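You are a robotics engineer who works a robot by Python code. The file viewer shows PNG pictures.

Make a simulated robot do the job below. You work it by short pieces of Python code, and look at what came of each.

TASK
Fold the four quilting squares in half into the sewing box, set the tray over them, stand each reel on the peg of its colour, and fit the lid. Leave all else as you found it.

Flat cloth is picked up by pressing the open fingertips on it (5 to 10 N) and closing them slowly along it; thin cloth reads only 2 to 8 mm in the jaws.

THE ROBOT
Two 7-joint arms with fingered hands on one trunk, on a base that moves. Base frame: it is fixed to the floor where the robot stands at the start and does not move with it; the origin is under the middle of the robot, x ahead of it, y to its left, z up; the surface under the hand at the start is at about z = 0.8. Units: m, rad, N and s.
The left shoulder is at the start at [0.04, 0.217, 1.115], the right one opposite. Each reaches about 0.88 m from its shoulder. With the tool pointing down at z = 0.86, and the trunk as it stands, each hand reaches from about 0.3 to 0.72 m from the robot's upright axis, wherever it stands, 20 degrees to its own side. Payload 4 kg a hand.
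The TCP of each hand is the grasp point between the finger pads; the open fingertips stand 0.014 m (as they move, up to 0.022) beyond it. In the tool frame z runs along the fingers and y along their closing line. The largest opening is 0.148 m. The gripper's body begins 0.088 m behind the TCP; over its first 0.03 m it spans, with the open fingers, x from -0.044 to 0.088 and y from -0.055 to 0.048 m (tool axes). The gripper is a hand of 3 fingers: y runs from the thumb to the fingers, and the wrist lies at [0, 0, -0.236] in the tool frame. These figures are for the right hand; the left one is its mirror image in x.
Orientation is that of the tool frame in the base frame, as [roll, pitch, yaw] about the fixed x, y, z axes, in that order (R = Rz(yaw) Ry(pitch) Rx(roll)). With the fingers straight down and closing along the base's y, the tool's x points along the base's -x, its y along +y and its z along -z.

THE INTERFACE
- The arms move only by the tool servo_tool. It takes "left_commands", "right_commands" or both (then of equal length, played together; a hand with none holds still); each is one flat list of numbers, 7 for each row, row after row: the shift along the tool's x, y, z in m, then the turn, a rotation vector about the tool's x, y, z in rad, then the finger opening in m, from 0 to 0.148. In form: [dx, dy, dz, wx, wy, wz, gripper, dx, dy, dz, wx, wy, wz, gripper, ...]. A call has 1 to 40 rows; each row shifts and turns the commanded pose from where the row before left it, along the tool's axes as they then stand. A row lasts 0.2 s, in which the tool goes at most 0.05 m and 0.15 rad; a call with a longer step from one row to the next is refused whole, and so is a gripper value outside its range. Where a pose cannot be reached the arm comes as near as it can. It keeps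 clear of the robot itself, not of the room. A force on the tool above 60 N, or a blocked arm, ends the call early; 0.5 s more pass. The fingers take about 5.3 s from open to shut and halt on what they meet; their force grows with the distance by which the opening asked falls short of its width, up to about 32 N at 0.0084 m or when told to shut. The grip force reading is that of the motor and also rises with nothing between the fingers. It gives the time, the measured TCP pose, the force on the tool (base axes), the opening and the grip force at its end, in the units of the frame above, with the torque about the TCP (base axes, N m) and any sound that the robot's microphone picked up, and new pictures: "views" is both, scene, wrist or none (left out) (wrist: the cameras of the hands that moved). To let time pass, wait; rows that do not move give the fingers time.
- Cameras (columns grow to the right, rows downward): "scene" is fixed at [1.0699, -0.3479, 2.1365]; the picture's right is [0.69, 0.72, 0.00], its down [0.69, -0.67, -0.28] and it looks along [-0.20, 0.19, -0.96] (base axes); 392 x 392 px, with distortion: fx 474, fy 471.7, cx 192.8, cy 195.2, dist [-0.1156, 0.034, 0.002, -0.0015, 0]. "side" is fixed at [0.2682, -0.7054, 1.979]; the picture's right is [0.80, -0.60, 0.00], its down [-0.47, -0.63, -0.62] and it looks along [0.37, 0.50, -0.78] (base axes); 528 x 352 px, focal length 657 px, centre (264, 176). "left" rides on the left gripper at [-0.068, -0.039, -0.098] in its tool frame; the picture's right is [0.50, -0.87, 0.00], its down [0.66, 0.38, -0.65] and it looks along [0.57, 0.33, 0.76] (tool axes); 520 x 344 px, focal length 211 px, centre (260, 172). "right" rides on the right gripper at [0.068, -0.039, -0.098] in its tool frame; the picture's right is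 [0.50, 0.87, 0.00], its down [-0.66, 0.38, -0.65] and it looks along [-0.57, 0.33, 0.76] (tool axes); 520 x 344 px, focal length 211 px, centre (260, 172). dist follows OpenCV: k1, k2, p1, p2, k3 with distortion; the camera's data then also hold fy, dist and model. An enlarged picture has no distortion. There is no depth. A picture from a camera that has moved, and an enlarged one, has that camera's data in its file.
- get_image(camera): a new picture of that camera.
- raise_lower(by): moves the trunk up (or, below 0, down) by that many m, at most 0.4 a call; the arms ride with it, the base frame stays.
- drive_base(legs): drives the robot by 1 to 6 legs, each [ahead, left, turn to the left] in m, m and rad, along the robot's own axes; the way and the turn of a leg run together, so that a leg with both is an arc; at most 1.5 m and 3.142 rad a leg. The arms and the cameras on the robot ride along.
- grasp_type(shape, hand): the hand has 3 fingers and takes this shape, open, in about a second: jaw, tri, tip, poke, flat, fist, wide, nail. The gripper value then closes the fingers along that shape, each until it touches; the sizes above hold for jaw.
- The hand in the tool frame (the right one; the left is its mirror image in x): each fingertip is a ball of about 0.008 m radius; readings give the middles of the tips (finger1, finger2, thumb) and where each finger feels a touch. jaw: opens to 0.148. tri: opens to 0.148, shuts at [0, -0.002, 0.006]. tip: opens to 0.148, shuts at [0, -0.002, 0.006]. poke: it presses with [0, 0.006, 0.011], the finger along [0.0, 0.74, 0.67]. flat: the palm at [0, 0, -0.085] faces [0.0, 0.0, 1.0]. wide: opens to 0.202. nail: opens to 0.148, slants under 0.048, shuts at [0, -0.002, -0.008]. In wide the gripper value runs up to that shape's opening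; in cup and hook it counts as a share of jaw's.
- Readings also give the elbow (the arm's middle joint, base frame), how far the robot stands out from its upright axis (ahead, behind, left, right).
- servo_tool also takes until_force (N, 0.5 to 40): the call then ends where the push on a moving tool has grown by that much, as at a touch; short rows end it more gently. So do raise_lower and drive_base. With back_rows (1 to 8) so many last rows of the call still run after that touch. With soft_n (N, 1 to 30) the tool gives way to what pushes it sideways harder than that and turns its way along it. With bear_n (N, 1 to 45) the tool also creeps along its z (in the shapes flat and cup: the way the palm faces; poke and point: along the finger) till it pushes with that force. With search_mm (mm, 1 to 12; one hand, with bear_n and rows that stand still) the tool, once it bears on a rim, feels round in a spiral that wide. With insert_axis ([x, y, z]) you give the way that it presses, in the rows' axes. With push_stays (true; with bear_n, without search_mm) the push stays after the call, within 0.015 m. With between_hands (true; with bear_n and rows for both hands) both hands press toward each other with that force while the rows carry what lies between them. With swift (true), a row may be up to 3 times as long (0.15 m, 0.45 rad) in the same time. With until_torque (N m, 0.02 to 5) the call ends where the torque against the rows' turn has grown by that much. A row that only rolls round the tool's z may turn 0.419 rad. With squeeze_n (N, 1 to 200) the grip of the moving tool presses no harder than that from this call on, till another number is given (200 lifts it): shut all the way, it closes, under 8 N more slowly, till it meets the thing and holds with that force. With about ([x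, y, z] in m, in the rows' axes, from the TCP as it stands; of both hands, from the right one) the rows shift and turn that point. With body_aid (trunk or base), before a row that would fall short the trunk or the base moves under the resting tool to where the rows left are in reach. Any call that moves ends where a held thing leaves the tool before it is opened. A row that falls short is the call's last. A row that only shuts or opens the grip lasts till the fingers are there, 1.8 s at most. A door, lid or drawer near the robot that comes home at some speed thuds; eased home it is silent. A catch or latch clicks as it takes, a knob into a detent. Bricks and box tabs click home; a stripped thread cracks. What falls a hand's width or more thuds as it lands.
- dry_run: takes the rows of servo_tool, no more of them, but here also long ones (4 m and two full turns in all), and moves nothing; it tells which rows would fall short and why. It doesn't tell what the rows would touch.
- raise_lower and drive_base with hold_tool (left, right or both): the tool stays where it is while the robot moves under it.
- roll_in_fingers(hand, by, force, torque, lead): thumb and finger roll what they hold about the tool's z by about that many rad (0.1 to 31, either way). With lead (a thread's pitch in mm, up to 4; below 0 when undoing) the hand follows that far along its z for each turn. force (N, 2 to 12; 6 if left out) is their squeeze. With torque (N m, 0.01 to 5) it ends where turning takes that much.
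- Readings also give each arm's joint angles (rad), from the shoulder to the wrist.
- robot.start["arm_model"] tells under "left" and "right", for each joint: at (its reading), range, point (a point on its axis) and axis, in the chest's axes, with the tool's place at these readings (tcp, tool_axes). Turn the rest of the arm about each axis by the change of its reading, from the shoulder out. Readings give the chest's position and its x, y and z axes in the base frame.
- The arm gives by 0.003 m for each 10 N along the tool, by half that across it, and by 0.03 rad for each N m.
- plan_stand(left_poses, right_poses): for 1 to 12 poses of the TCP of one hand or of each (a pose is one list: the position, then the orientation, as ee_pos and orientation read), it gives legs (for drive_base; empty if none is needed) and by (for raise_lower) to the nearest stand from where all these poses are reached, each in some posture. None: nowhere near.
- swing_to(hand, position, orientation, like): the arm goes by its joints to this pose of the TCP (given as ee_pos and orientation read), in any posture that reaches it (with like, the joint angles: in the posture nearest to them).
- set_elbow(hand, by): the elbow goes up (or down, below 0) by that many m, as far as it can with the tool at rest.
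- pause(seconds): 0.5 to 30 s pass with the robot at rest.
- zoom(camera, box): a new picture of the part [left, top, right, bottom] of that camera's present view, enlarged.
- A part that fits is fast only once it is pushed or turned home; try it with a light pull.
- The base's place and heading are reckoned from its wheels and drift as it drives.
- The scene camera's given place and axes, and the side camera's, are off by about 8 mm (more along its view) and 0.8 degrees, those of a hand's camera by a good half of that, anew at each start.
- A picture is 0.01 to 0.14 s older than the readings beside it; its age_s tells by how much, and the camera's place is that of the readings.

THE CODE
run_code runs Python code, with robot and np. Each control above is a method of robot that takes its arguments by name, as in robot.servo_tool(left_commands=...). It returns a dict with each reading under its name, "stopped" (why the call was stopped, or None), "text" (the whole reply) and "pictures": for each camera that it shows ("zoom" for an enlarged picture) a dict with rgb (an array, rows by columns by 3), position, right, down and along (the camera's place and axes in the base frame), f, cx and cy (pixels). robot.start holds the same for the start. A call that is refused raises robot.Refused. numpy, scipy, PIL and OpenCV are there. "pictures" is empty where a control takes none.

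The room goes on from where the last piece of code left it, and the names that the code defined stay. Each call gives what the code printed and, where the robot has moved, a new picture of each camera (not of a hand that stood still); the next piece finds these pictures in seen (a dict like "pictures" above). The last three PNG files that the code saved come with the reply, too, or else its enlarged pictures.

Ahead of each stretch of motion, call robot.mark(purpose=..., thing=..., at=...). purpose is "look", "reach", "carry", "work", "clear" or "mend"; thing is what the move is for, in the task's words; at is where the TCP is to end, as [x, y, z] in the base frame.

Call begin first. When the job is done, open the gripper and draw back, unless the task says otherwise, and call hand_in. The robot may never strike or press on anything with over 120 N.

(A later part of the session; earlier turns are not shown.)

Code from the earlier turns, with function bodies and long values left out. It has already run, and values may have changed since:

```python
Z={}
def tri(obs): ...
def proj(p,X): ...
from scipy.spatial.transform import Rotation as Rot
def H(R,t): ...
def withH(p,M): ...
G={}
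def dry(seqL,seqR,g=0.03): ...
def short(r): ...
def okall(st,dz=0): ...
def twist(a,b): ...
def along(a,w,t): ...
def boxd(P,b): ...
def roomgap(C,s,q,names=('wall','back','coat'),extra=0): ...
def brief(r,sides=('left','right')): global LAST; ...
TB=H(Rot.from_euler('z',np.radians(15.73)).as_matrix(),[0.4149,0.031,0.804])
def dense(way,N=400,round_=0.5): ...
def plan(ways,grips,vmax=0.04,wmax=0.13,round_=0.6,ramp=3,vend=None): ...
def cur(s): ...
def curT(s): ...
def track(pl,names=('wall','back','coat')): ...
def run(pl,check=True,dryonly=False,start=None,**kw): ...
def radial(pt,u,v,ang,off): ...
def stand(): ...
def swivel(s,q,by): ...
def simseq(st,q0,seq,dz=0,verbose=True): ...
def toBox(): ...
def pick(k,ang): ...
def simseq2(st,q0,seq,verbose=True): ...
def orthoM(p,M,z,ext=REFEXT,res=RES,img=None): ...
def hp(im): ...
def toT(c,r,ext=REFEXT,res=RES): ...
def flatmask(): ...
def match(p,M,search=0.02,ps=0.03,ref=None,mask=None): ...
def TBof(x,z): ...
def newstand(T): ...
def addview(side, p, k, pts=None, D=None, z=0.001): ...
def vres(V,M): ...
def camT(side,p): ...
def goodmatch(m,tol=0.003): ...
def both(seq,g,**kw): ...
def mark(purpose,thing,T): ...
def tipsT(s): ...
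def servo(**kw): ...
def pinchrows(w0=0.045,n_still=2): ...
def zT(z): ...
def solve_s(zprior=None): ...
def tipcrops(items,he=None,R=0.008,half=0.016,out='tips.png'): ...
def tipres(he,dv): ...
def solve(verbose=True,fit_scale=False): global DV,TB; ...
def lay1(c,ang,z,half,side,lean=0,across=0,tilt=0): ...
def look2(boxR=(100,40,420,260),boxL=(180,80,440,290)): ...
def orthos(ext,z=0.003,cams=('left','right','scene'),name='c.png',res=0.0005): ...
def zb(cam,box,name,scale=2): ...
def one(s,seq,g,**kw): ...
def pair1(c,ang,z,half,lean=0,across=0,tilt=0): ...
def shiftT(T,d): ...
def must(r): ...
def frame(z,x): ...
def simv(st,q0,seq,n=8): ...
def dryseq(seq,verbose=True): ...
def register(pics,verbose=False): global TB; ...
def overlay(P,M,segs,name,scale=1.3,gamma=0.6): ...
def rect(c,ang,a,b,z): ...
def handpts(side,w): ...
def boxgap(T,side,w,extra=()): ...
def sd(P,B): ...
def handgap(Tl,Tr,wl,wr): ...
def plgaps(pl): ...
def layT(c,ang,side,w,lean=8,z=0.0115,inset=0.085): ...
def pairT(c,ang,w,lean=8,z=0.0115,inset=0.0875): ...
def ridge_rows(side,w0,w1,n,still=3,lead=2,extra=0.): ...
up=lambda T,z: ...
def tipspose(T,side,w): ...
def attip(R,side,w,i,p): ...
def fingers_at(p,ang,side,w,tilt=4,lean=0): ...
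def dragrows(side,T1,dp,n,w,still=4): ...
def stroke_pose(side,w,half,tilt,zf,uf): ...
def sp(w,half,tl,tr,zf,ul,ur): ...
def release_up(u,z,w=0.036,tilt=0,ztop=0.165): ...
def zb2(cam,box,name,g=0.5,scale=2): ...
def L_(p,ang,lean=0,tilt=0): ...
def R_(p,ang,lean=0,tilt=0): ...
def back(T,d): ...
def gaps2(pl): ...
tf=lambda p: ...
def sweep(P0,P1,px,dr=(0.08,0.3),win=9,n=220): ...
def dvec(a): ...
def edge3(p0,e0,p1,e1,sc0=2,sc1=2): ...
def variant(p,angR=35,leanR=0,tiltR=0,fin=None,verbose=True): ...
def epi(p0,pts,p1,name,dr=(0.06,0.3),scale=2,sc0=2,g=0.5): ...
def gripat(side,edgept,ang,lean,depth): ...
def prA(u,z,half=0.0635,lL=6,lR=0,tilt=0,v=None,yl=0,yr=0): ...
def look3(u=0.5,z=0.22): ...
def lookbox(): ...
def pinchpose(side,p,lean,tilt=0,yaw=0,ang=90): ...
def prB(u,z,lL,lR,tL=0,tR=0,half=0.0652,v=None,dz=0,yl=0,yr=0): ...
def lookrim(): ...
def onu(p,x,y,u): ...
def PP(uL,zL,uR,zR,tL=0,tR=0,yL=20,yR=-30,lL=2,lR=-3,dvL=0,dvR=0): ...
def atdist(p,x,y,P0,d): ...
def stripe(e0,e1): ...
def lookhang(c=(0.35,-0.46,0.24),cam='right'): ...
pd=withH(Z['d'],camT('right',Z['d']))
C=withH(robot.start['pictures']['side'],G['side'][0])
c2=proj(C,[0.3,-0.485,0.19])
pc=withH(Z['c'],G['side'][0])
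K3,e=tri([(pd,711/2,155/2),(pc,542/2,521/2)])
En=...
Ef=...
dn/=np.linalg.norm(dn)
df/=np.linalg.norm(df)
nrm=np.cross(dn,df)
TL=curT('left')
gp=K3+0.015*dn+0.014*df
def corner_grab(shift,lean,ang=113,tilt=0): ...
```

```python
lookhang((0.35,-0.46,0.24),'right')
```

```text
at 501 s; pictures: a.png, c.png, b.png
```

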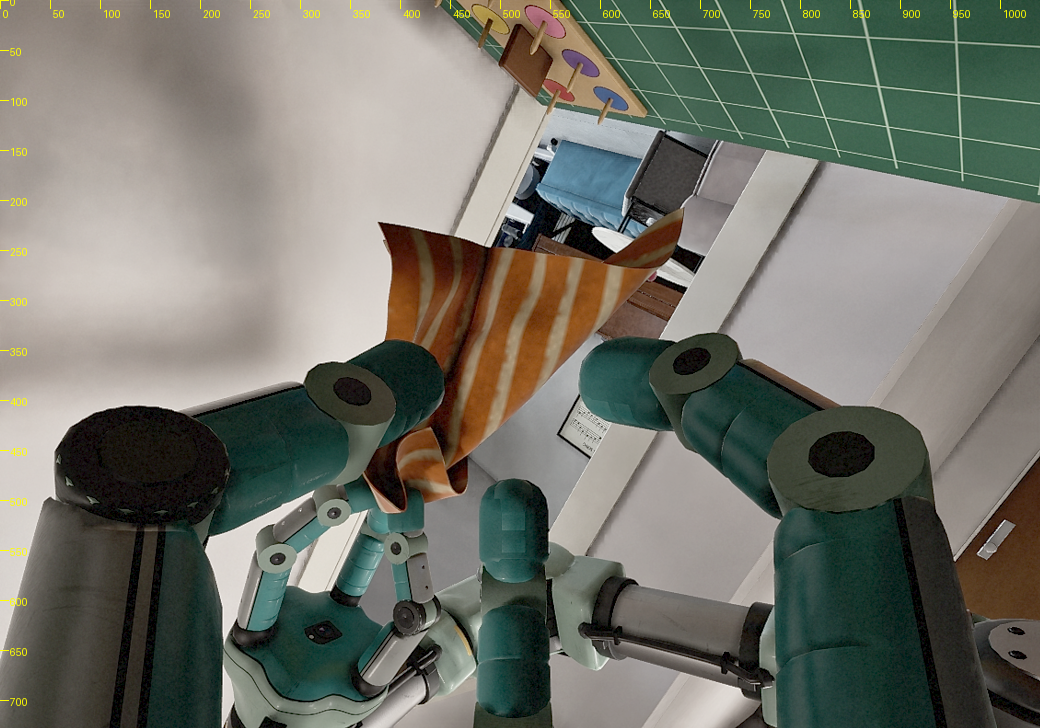

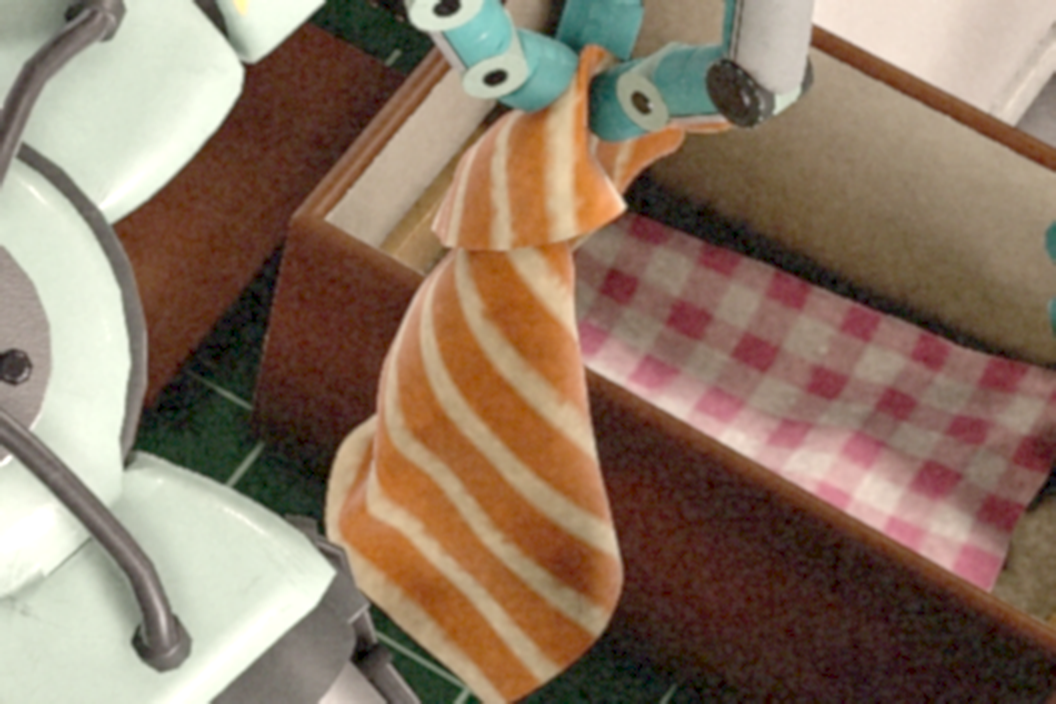

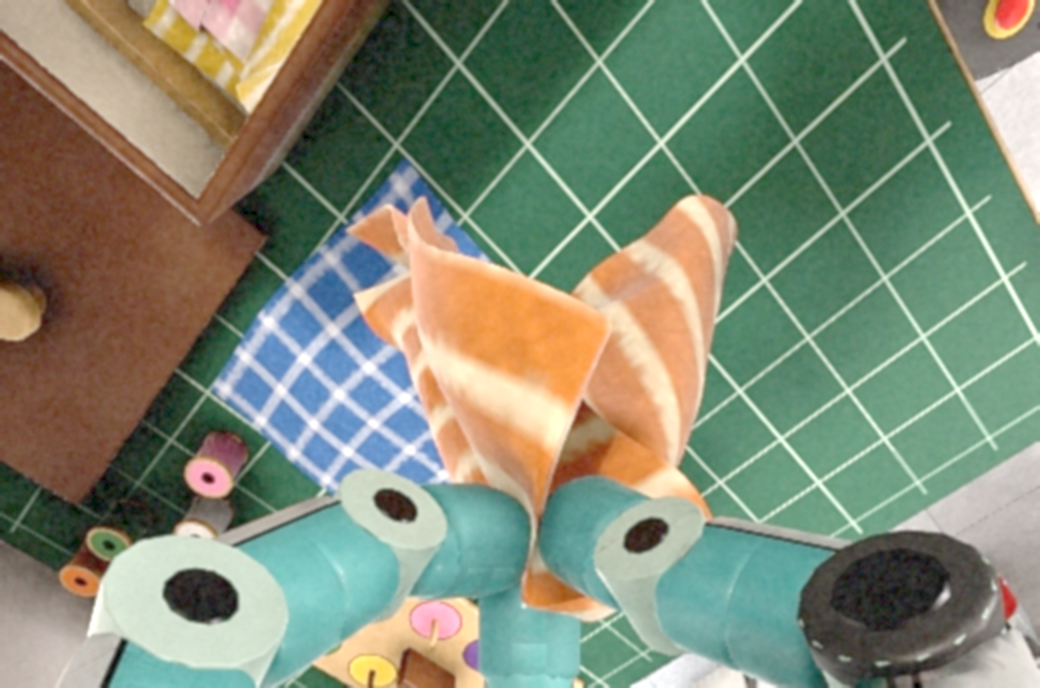

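```python
print(curT('left')[:3,3],curT('right')[:3,3],df,dn,gp)
for lean,ang in [(80,118),(75,118),(70,118),(80,125),(75,125)]:
    A,Q=corner_grab((0,0,0),lean,ang)
    W=up(back(Q,0.07),0.015)
    pl=one('right',[W,back(Q,0.035),Q],0.036,vmax=0.02)
    print(lean,ang,np.round(Q[:3,3],3)); gaps2(pl); run(pl,dryonly=True); print(track(pl)['right'][:2])
```

```text
[ 0.3454 -0.4548  0.3603] [ 0.4298 -0.5824  0.2671] [-0.1717  0.7836  0.597 ] [ 0.3838 -0.5041  0.7737] [ 0.2972 -0.4915  0.1876]
80 118 [ 0.298 -0.498  0.189]
arm gap 0.129 hand gap 0.1164 box {'right': (0.0238, '-v')} room {'right': {'coat': 0.18, 'back': 0.282, 'wall': 0.518}} rows 12
DRY 12 rows: every row is in reach
(array([ 0.33, -0.28, -0.67,  2.24,  1.  , -1.6 , -1.33]), array([ 0.402, -0.855, -0.004]))
75 118 [ 0.298 -0.498  0.189]
arm gap 0.126 hand gap 0.1126 box {'right': (0.0305, '-v')} room {'right': {'coat': 0.18, 'back': 0.282, 'wall': 0.518}} rows 12
DRY 12 rows: every row is in reach
(array([ 0.45, -0.24, -0.73,  2.24,  1.02, -1.7 , -1.14]), array([ 0.436, -0.836,  0.009]))
70 118 [ 0.298 -0.497  0.19 ]
arm gap 0.117 hand gap 0.1078 box {'right': (0.0404, '-u')} room {'right': {'coat': 0.181, 'back': 0.282, 'wall': 0.517}} rows 12
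DRY 12 rows: every row is in reach
(array([ 0.57, -0.21, -0.78,  2.23,  1.08, -1.8 , -0.96]), array([ 0.468, -0.817,  0.029]))
80 125 [ 0.299 -0.497  0.189]
arm gap 0.129 hand gap 0.1163 box {'right': (0.0122, '-v')} room {'right': {'coat': 0.178, 'back': 0.281, 'wall': 0.518}} rows 12
DRY 12 rows: every row is in reach
(array([ 0.36, -0.29, -0.59,  2.18,  1.21, -1.65, -1.42]), array([ 0.409, -0.846,  0.001]))
75 125 [ 0.299 -0.497  0.189]
arm gap 0.122 hand gap 0.1124 box {'right': (0.023, '-u')} room {'right': {'coat': 0.178, 'back': 0.281, 'wall': 0.517}} rows 12
DRY 12 rows: every row is in reach
(array([ 0.46, -0.25, -0.64,  2.18,  1.22, -1.73, -1.26]), array([ 0.439, -0.831,  0.013]))
at 501 s; pictures: scene, side
```

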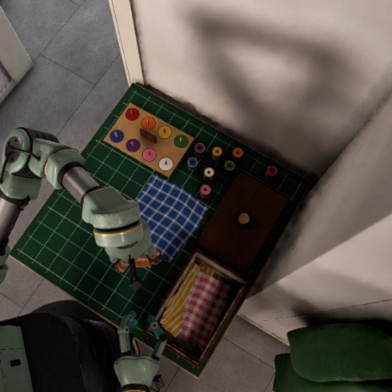

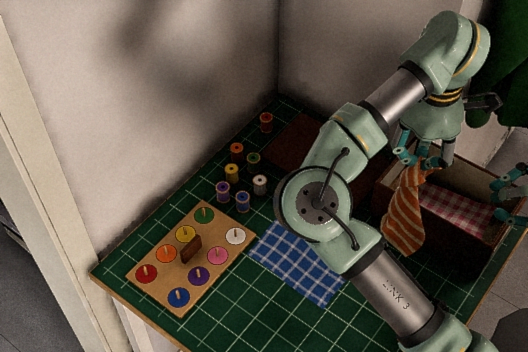

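```python
A,Q=corner_grab((0,0,0),75,118)
mark('reach','orange quilting square',Q)
pl=one('right',[up(back(Q,0.075),0.015),back(Q,0.04)],0.036,vmax=0.025)
r=run(pl)
lookhang((0.31,-0.48,0.2),'right')
```

```text
8 rows
t 503.1 stopped: None | robot [0.8848, -0.801, 1.099]
  right pos [ 0.8777 -0.4011  0.9995] F [-2.2, 0.6, 1.3] T [-0.23, -0.24, -0.1] w 0.0367 gf 0.0 q [0.562, -0.08, -0.794, 2.389, 1.072, -1.695, -0.922] elb [1.145, -0.652, 0.82]
  >> right joints allow a turn about the tool's z of: [0.0, -4.712]
  >> stops so far: 1
at 503 s; pictures: scene, right, side, a.png, c.png, b.png
```

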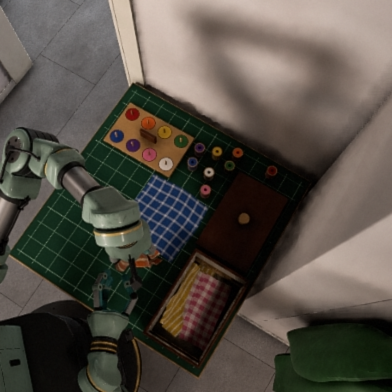

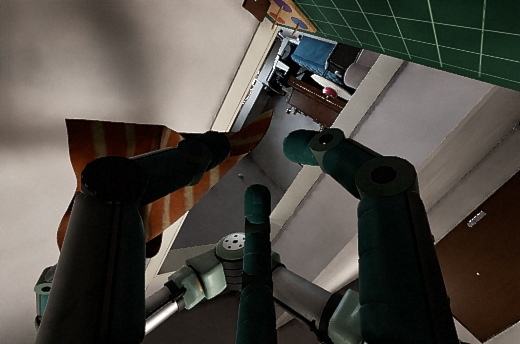

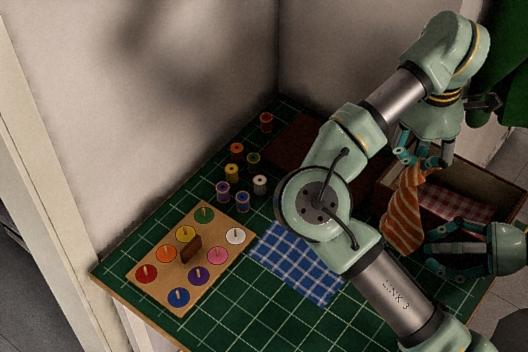

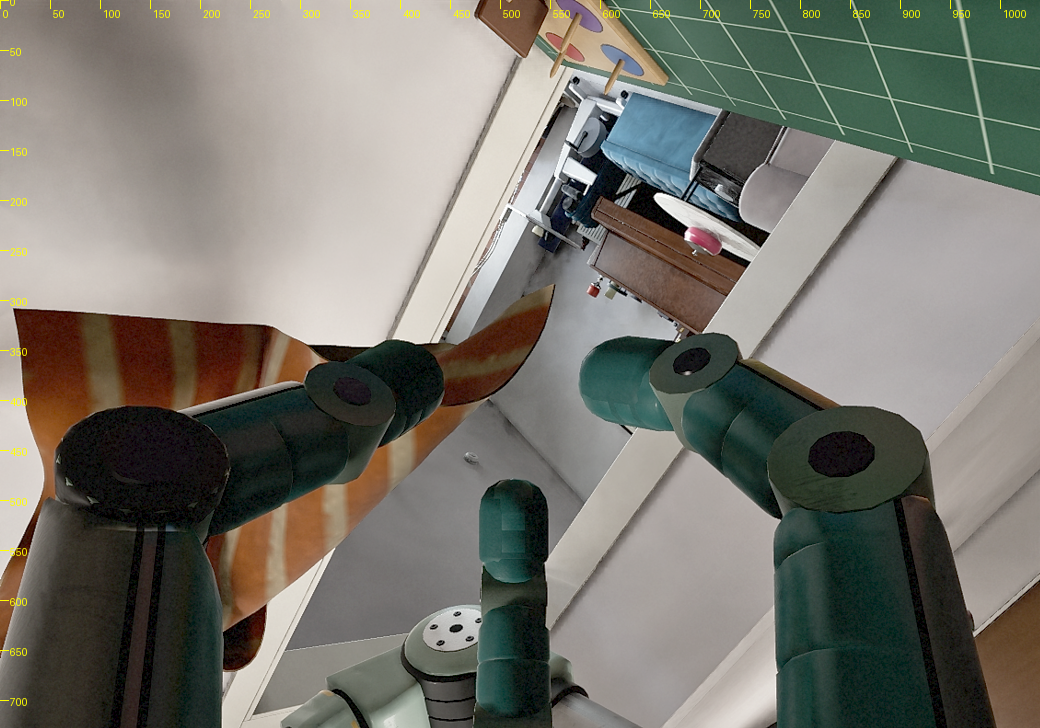

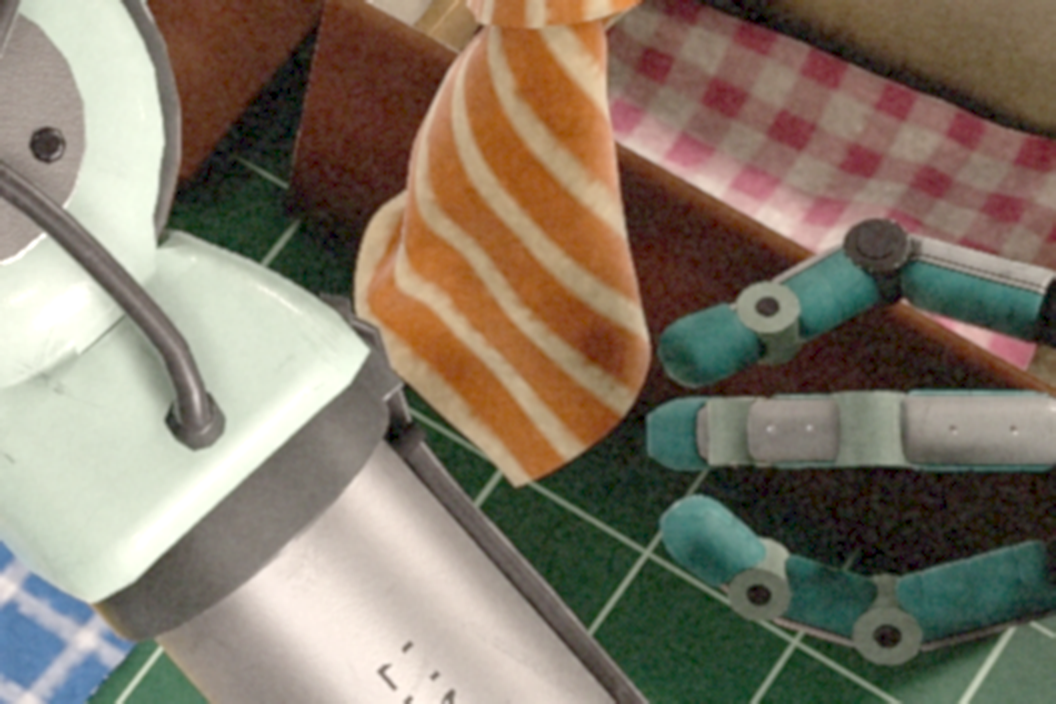

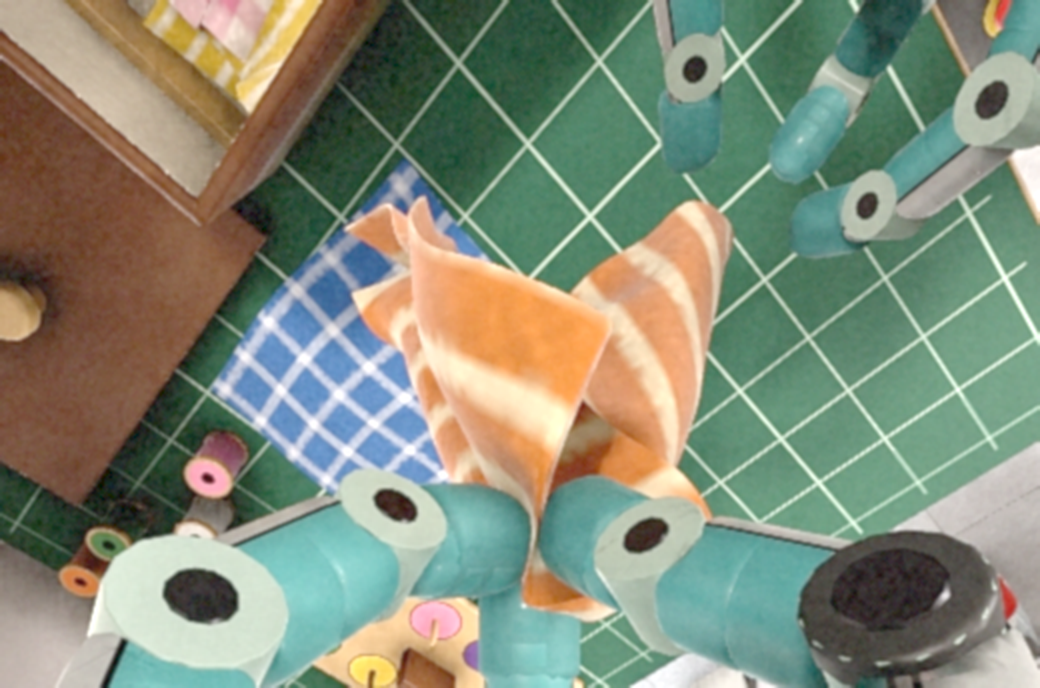

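```python
Pa=withH(Z['a'],camT('right',Z['a'])); Pc=withH(Z['c'],G['side'][0])
print(tri([(Pa,553,284),(Pc,519/2,487/2)]))
E=edge3(Pa,[(553,284),(548,315),(530,352),(510,380),(485,399),(445,406)],Pc,[(519,487),(560,462),(600,437),(630,412),(648,375),(648,340),(635,280)],sc0=1)
Tr=curT('right'); print(np.round((E-Tr[:3,3])@Tr[:3,:3],4))
F=edge3(Pa,[(553,284),(520,302),(480,327),(445,343)],Pc,[(519,487),(470,445),(420,400),(385,360),(358,300)],sc0=1)
print(np.round((F-Tr[:3,3])@Tr[:3,:3],4))
print(np.round((tipsT('right')-Tr[:3,3])@Tr[:3,:3],4) if True else 0)
```

```text
(array([ 0.2935, -0.4927,  0.1674]), [0.0011, 0.0011])
[553. 284.] [533. 479.] [ 0.2969 -0.4951  0.1677] 0.0
[548. 315.] [541. 473.] [ 0.2949 -0.4974  0.1753] 0.0001
[530. 352.] [573. 454.] [ 0.2991 -0.5028  0.1853] 0.0001
[510. 380.] [605. 433.] [ 0.3049 -0.5075  0.1929] 0.0
[485. 399.] [632. 409.] [ 0.3119 -0.5104  0.1987] 0.0
[445. 406.] [648. 372.] [ 0.3212 -0.509   0.2037] 0.0
[[ 0.0197 -0.0004  0.0482]
 [ 0.0126  0.0024  0.0451]
 [ 0.0047  0.0012  0.0359]
 [-0.0008 -0.0018  0.0273]
 [-0.0048 -0.0067  0.0202]
 [-0.0088 -0.0156  0.0158]]
[553. 284.] [511. 480.] [ 0.2927 -0.4906  0.1681] 0.0001
[520. 302.] [468. 443.] [ 0.289  -0.4777  0.1786] 0.0
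[480. 327.] [410. 388.] [ 0.2841 -0.4599  0.195 ] 0.0
[445. 343.] [374. 335.] [ 0.2842 -0.4466  0.2086] 0.0001
[[ 0.0178  0.0012  0.0537]
 [ 0.0041 -0.0017  0.0637]
 [-0.0163 -0.0058  0.0768]
 [-0.0325 -0.0122  0.0846]]
[[ 0.0223  0.0129  0.0061]
 [-0.0227  0.0124  0.0062]
 [-0.0001 -0.0269  0.0056]]
at 503 s; pictures: none, as the robot has not moved
```

```python
Tr=curT('right'); Q=H(Tr[:3,:3],Tr[:3,3]+Tr[:3,:3]@np.array([0.001,-0.003,0.042]))
W=H(Tr[:3,:3],Tr[:3,3]+Tr[:3,:3]@np.array([0.005,-0.003,0.022]))
mark('reach','orange quilting square',Q)
pl=one('right',[W,Q],0.036,vmax=0.012,ramp=2)
r=run(pl)
lookhang((0.31,-0.48,0.2),'right')
```

```text
5 rows
t 504.6 stopped: None | robot [0.8848, -0.801, 1.099]
  right pos [ 0.8521 -0.3696  0.9877] F [-2.6, 0.5, 0.7] T [-0.14, -0.18, -0.18] w 0.0367 gf 0.1 q [0.592, -0.106, -0.866, 2.248, 0.963, -1.543, -0.988] elb [1.139, -0.641, 0.826]
  >> right joints allow a turn about the tool's z of: [0.0, -4.538]
  >> stops so far: 1
at 505 s; pictures: scene, right, side, a.png, c.png, b.png
```

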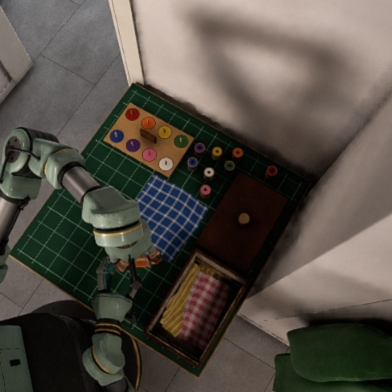

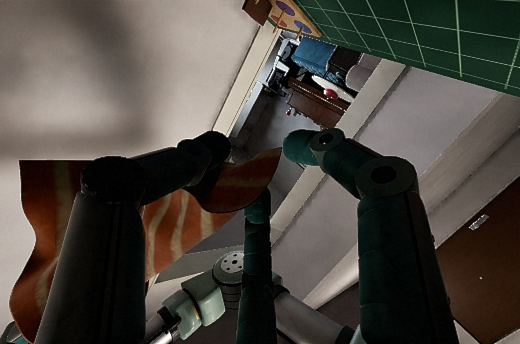

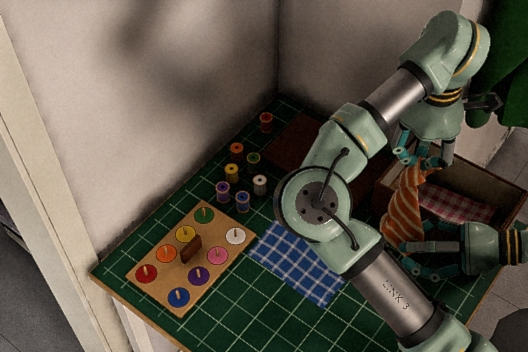

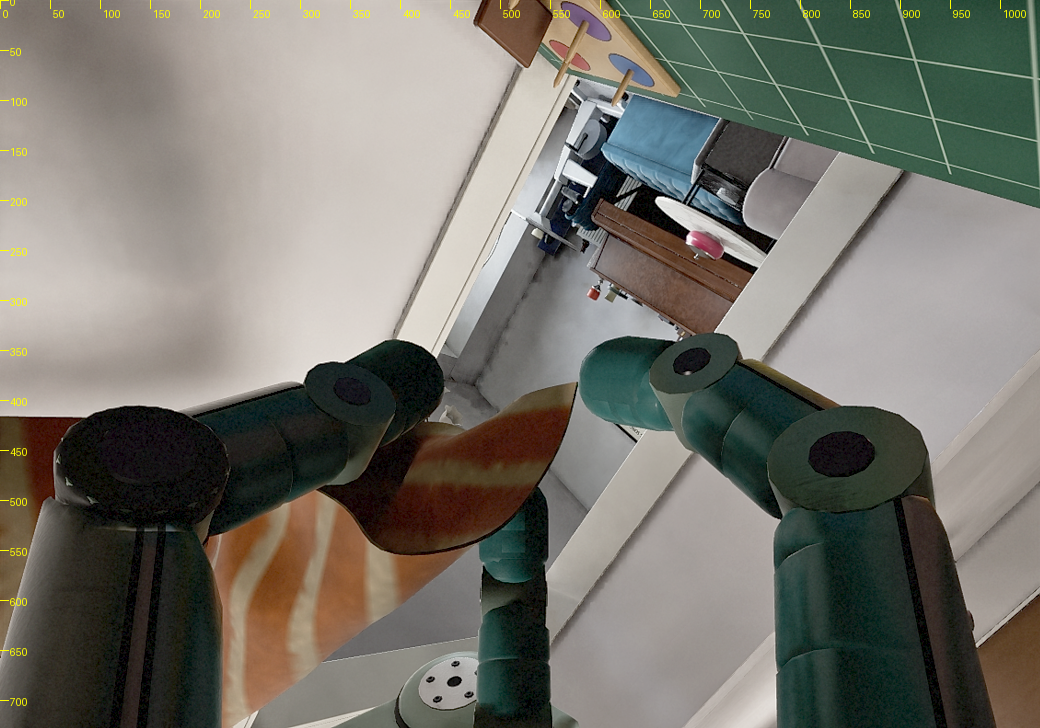

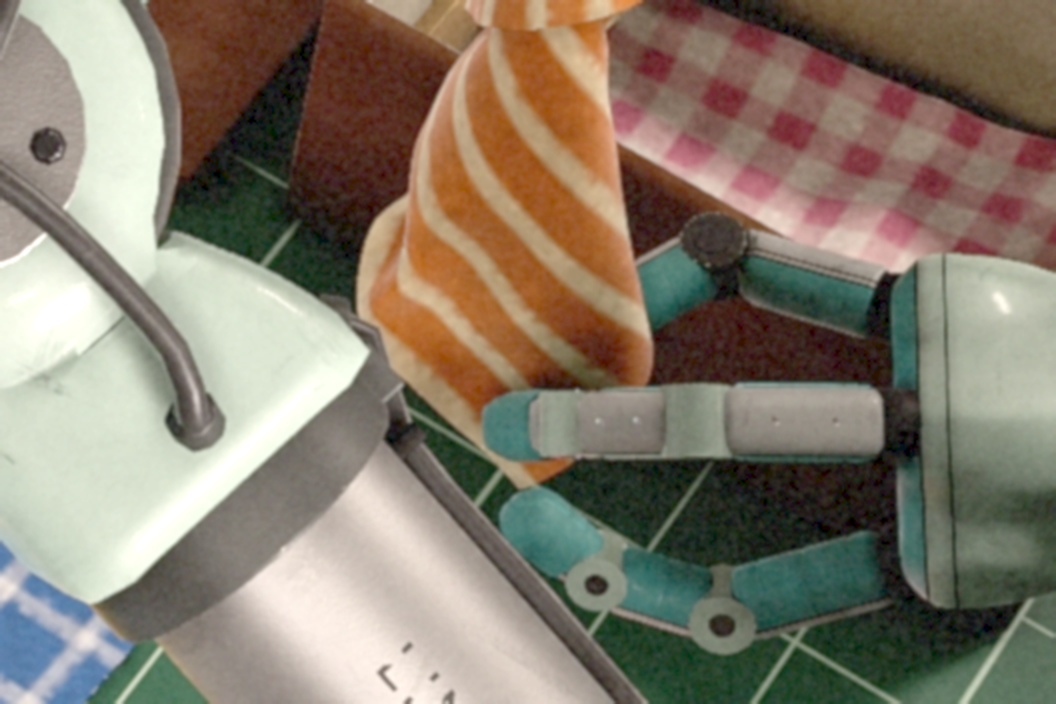

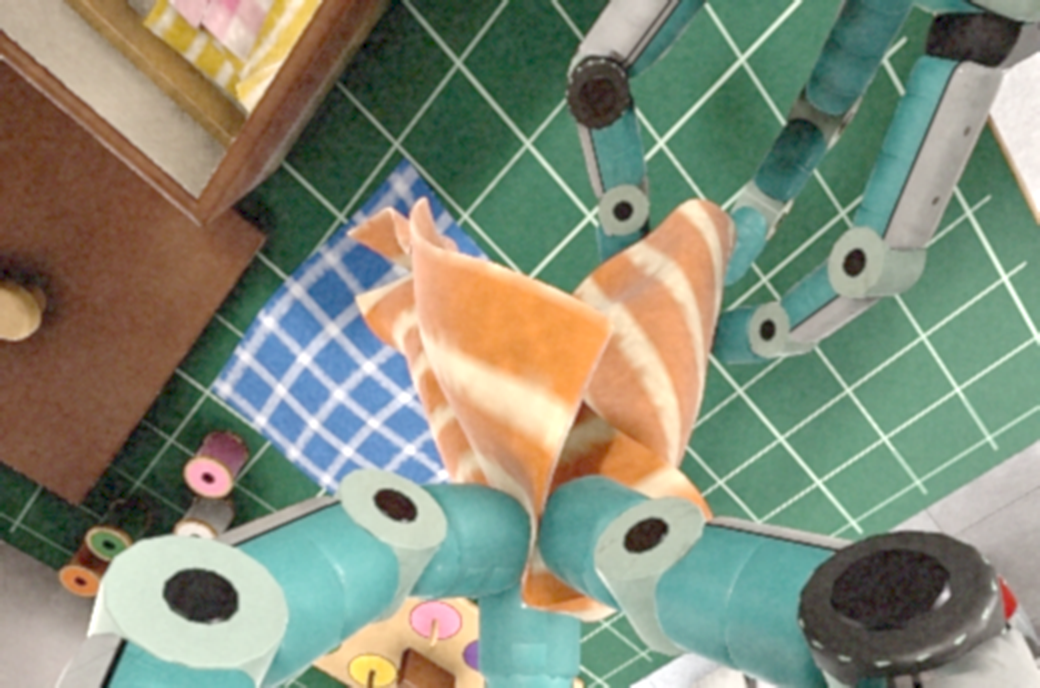

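```python
r=robot.servo_tool(right_commands=[0,0,0,0,0,0,0.0]*2,squeeze_n=15); brief(r,('right',))
lookhang((0.31,-0.48,0.2),'right')
```

```text
t 507.1 stopped: None | robot [0.8848, -0.801, 1.099]
  right pos [ 0.8521 -0.3696  0.9875] F [-2.9, 0.5, 0.9] T [-0.16, -0.21, -0.21] w 0.0 gf 14.4 q [0.59, -0.106, -0.866, 2.248, 0.963, -1.543, -0.988] elb [1.138, -0.642, 0.826]
  >> right joints allow a turn about the tool's z of: [0.0, -4.538]
  >> stops so far: 1
at 507 s; pictures: scene, right, side, a.png, c.png, b.png
```

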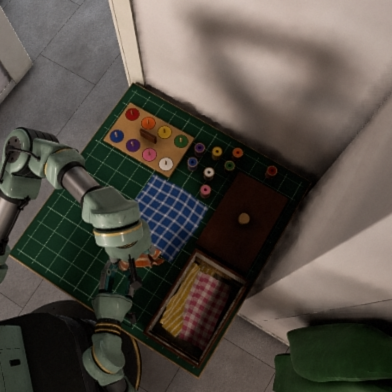

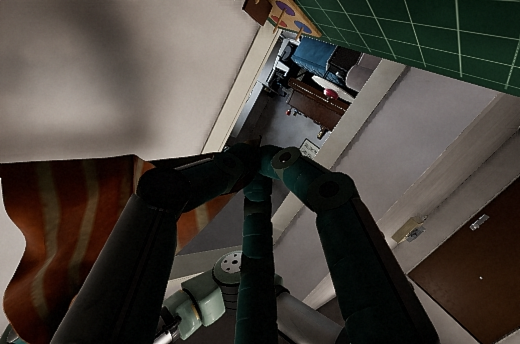

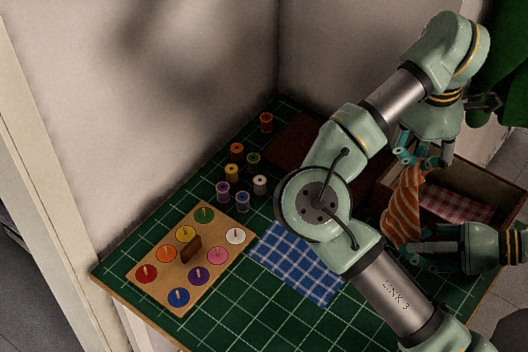

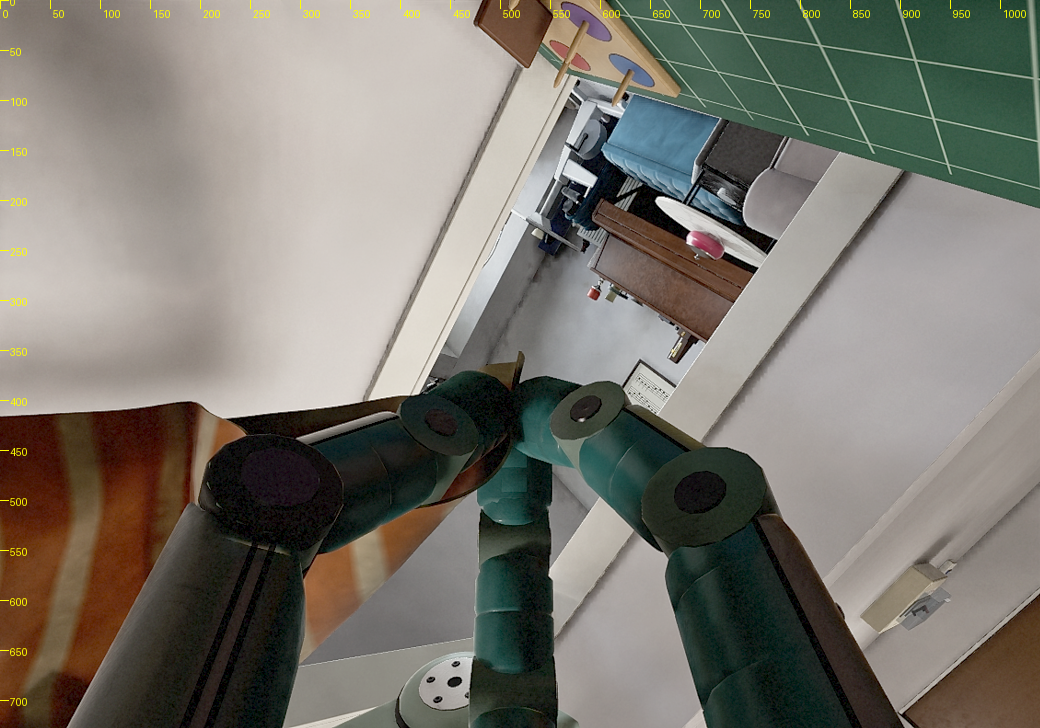

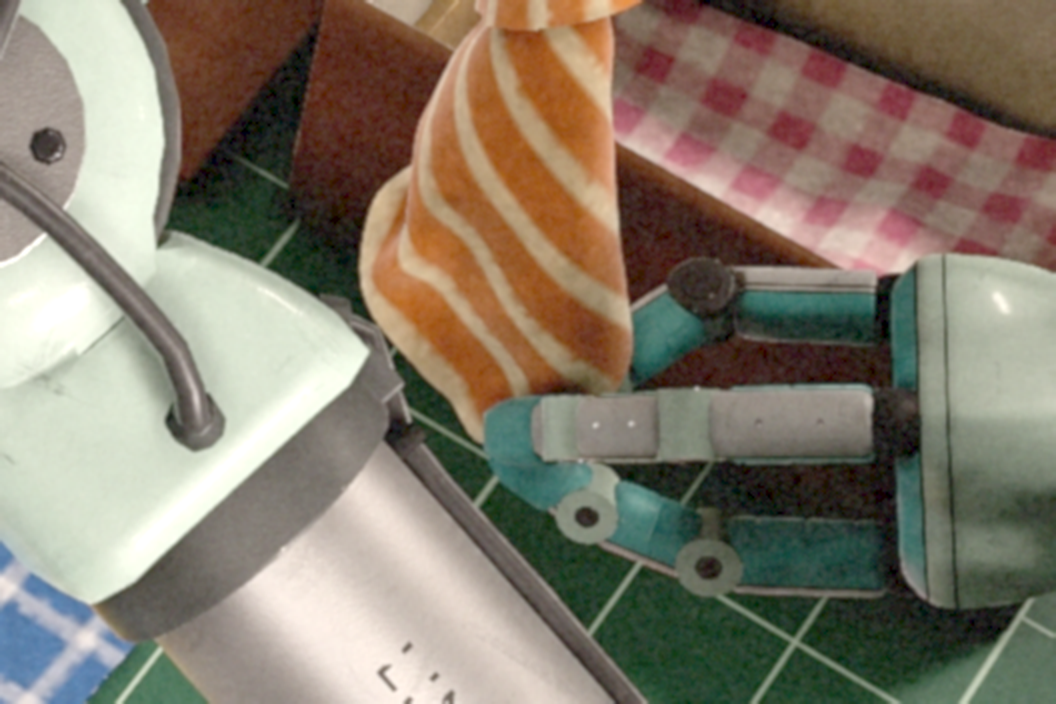

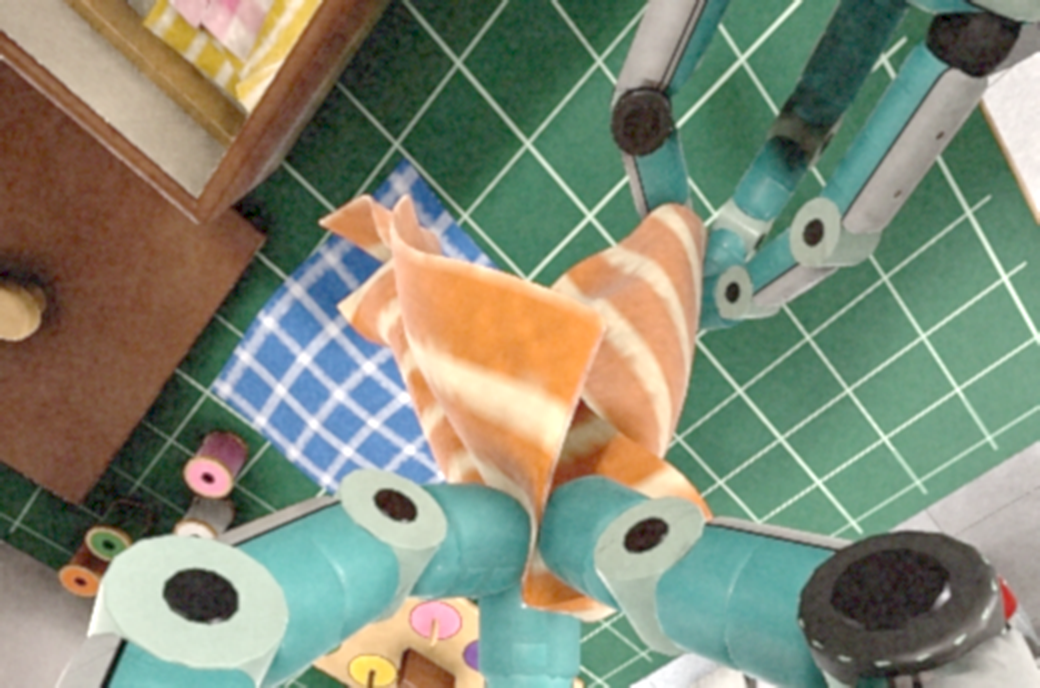

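```python
def leanto(T,deg,az):
    d=np.radians(az); return H(Rot.from_rotvec(np.radians(deg)*np.array([np.sin(d),-np.cos(d),0])).as_matrix()@T[:3,:3],T[:3,3])
def two(seqL,seqR,gL,gR,**kw):
    return plan({'left':[cur('left')]+[TB@x for x in seqL],'right':[cur('right')]+[TB@x for x in seqR]},{'left':gL,'right':gR},**kw)
for endL,aL,ln in [((0.24,-0.38,0.27),25,15),((0.25,-0.39,0.25),30,25),((0.25,-0.38,0.25),45,25)]:
    sL=[leanto(L_((0.28,-0.40,0.335),(-15+aL)/2),ln*0.3,-45),leanto(L_(endL,aL),ln,-45)]
    sR=[R_((0.325,-0.51,0.245),122,42),R_((0.35,-0.495,0.32),128,5)]
    pl=two(sL,sR,0.0,0.0,vmax=0.02,wmax=0.1)
    gaps2(pl); run(pl,dryonly=True)
    d=[np.linalg.norm(a[:3,3]-b[:3,3]) for a,b in zip(pl['left'][0],pl['right'][0])]; print(np.round([min(d),max(d)],3), track(pl))
```

```text
arm gap 0.075 hand gap 0.0678 box {'left': (0.2344, '-u'), 'right': (0.0344, '-u')} room {'left': {'coat': 0.33, 'back': 0.25, 'wall': 0.305}, 'right': {'coat': 0.125, 'back': 0.245, 'wall': 0.466}} rows 15
DRY 15 rows: every row is in reach
[0.137 0.179] {'left': (array([ 1.91,  1.16, -1.42,  1.77, -1.96,  2.31, -2.06]), array([-0.047, -0.402,  0.377]), {'wall': 0.305, 'back': 0.25, 'coat': 0.33}), 'right': (array([ 1.91, -0.29, -1.16,  1.13,  2.67, -2.43, -0.53]), array([ 0.519, -0.713,  0.44 ]), {'wall': 0.466, 'back': 0.245, 'coat': 0.125})}
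arm gap 0.085 hand gap 0.0657 box {'left': (0.2144, '-u'), 'right': (0.0344, '-u')} room {'left': {'coat': 0.33, 'back': 0.25, 'wall': 0.285}, 'right': {'coat': 0.125, 'back': 0.245, 'wall': 0.466}} rows 15
DRY 15 rows: every row is in reach
[0.13  0.179] {'left': (array([ 1.74,  1.22, -1.29,  1.78, -1.79,  2.14, -1.9 ]), array([-0.061, -0.403,  0.348]), {'wall': 0.285, 'back': 0.25, 'coat': 0.33}), 'right': (array([ 1.91, -0.29, -1.16,  1.13,  2.67, -2.43, -0.53]), array([ 0.519, -0.713,  0.44 ]), {'wall': 0.466, 'back': 0.245, 'coat': 0.125})}
arm gap 0.093 hand gap 0.071 box {'left': (0.2155, '-u'), 'right': (0.0344, '-u')} room {'left': {'coat': 0.33, 'back': 0.25, 'wall': 0.276}, 'right': {'coat': 0.125, 'back': 0.245, 'wall': 0.466}} rows 15
DRY 15 rows: every row is in reach
[0.133 0.179] {'left': (array([ 1.71,  1.2 , -1.26,  1.74, -1.82,  2.18, -1.69]), array([-0.056, -0.401,  0.346]), {'wall': 0.276, 'back': 0.25, 'coat': 0.33}), 'right': (array([ 1.91, -0.29, -1.16,  1.13,  2.67, -2.43, -0.53]), array([ 0.519, -0.713,  0.44 ]), {'wall': 0.466, 'back': 0.245, 'coat': 0.125})}
at 507 s; pictures: scene, side
```

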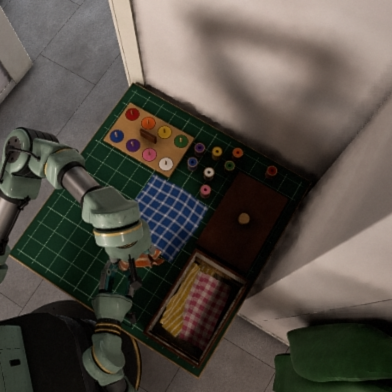

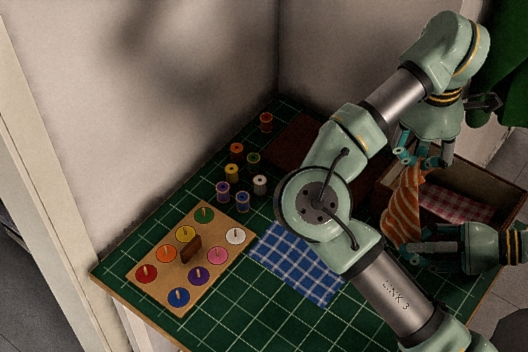

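```python
mark('carry','orange quilting square',sR[-1])
r=run(pl)
lookhang((0.30,-0.44,0.22),'right')
```

```text
15 rows
t 511.6 stopped: None | robot [0.8848, -0.801, 1.099]
  left pos [ 0.7735 -0.2737  1.0511] F [0.1, 0.0, 0.2] T [0.0, 0.03, 0.06] w 0.0118 gf 9.8 q [1.742, 1.213, -1.285, 1.763, -1.805, 2.162, -1.658] elb [0.4819, -0.38, 1.15]
  right pos [ 0.902  -0.3567  1.1202] F [-0.2, 0.6, 0.1] T [-0.11, -0.02, 0.01] w 0.0 gf 15.1 q [1.925, -0.267, -1.178, 1.175, 2.67, -2.382, -0.543] elb [1.13, -0.522, 1.245]
  >> left joints allow a turn about the tool's z of: [1.222, -5.061]
  >> right joints allow a turn about the tool's z of: [4.014, -2.793]
  >> stops so far: 1
at 512 s; pictures: scene, right, left, side, a.png, c.png, b.png
```

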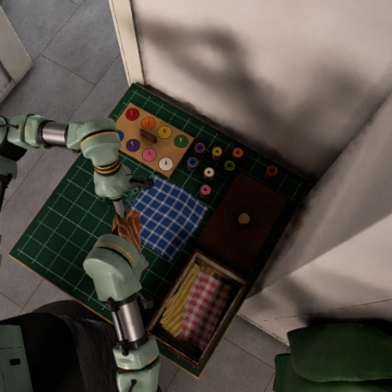

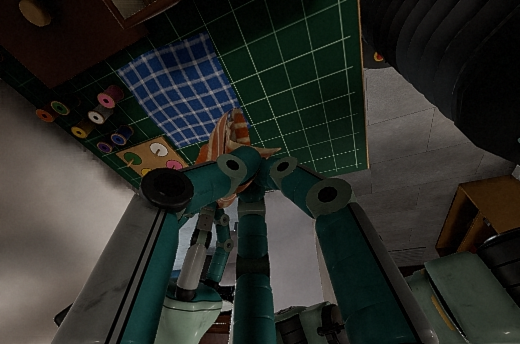

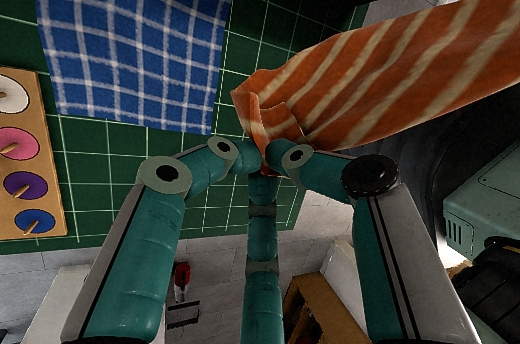

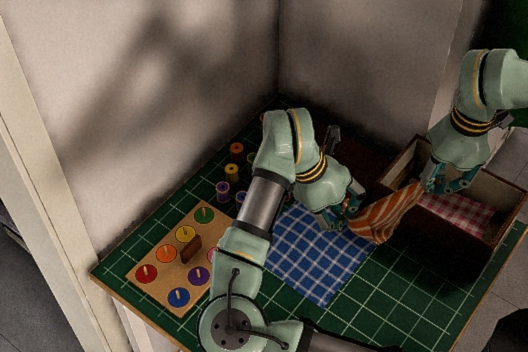

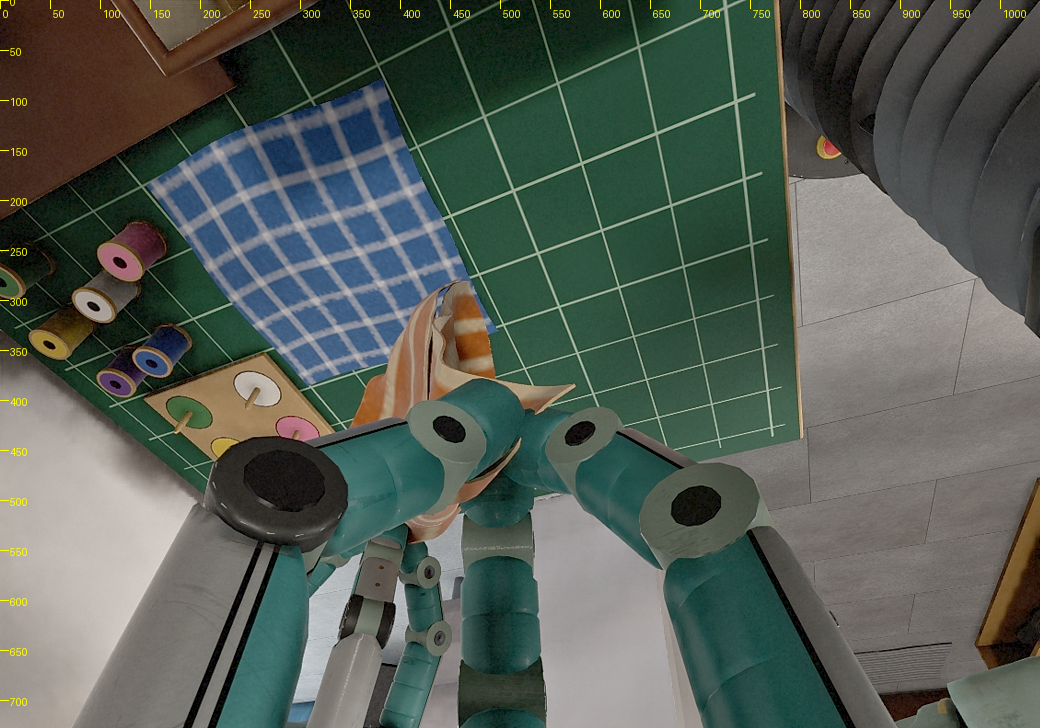

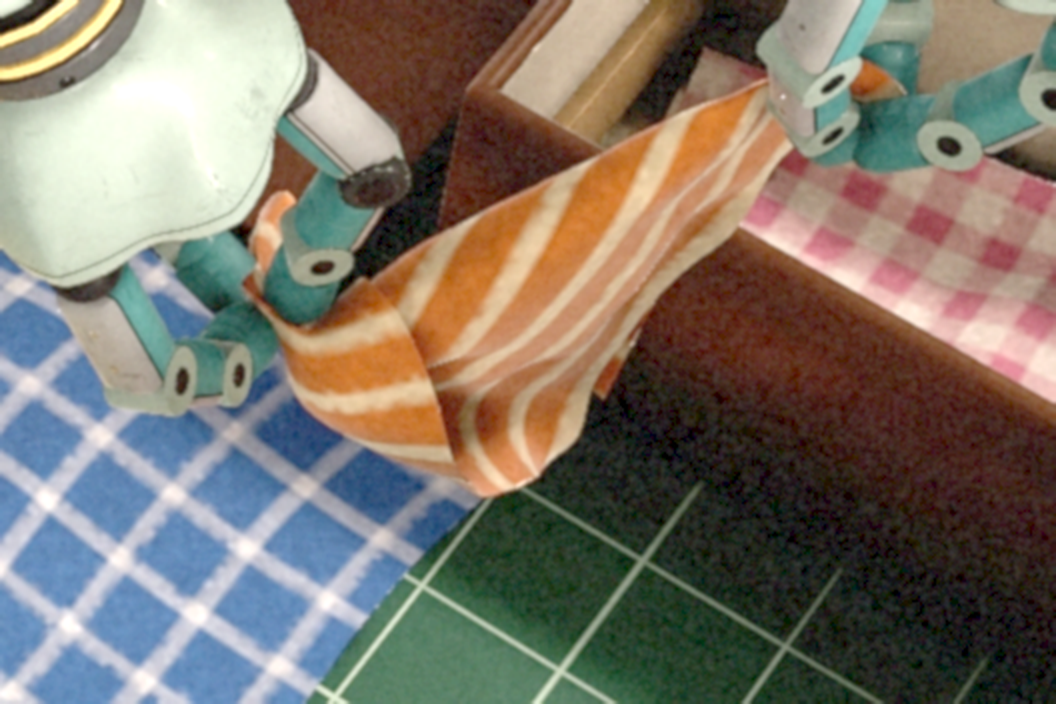

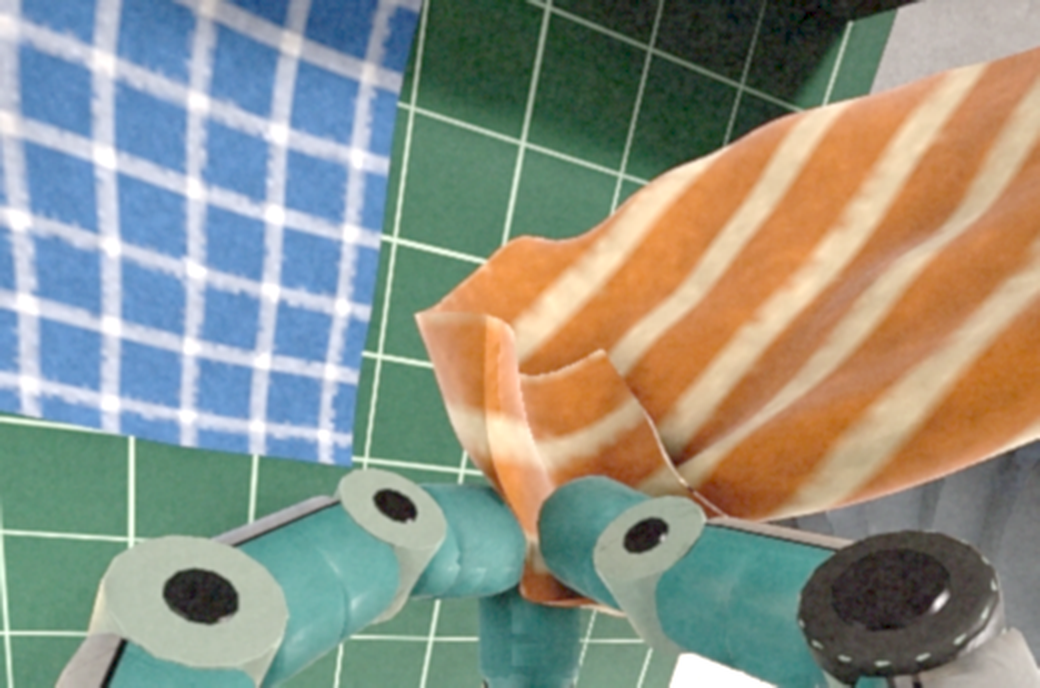

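```python
TLn=curT('left')
V=back(L_((0.315,-0.455,0.15),140,50),0.15)
s1=[back(TLn,0.002),back(TLn,0.02),V]
p0={'left':([cur('left')]*4,[0.02,0.028,0.035,0.04])}
p1=one('left',[back(TLn,0.03),V],0.04,vmax=0.02,wmax=0.13)
pl={'left':(p0['left'][0]+p1['left'][0],p0['left'][1]+p1['left'][1])}
gaps2(pl); print(track(pl)); print(V[:3,3])
mark('clear','orange quilting square',V)
r=run(pl)
r=robot.pause(seconds=2.5)
lookhang((0.34,-0.48,0.19),'left')
```

```text
arm gap 0.12 hand gap 0.0832 box {'left': (0.2084, '-u')} room {'left': {'coat': 0.436, 'back': 0.324, 'wall': 0.23}} rows 21
{'left': (array([ 1.46,  1.4 , -1.17,  1.67, -1.33,  1.86, -0.16]), array([-0.12 , -0.431,  0.317]), {'wall': 0.23, 'back': 0.324, 'coat': 0.436})}
[ 0.227  -0.3811  0.2464]
21 rows
t 517.5 stopped: None | robot [0.8848, -0.801, 1.099]
  left pos [ 0.751  -0.2811  1.0467] F [-1.0, 0.0, 0.0] T [-0.01, -0.07, 0.09] w 0.039 gf 0.1 q [1.445, 1.415, -1.143, 1.686, -1.326, 1.855, -0.15] elb [0.43, -0.427, 1.117]
  >> left joints allow a turn about the tool's z of: [2.793, -3.142]
  >> stops so far: 1
at 520 s; pictures: scene, left, side, a.png, c.png, b.png
```

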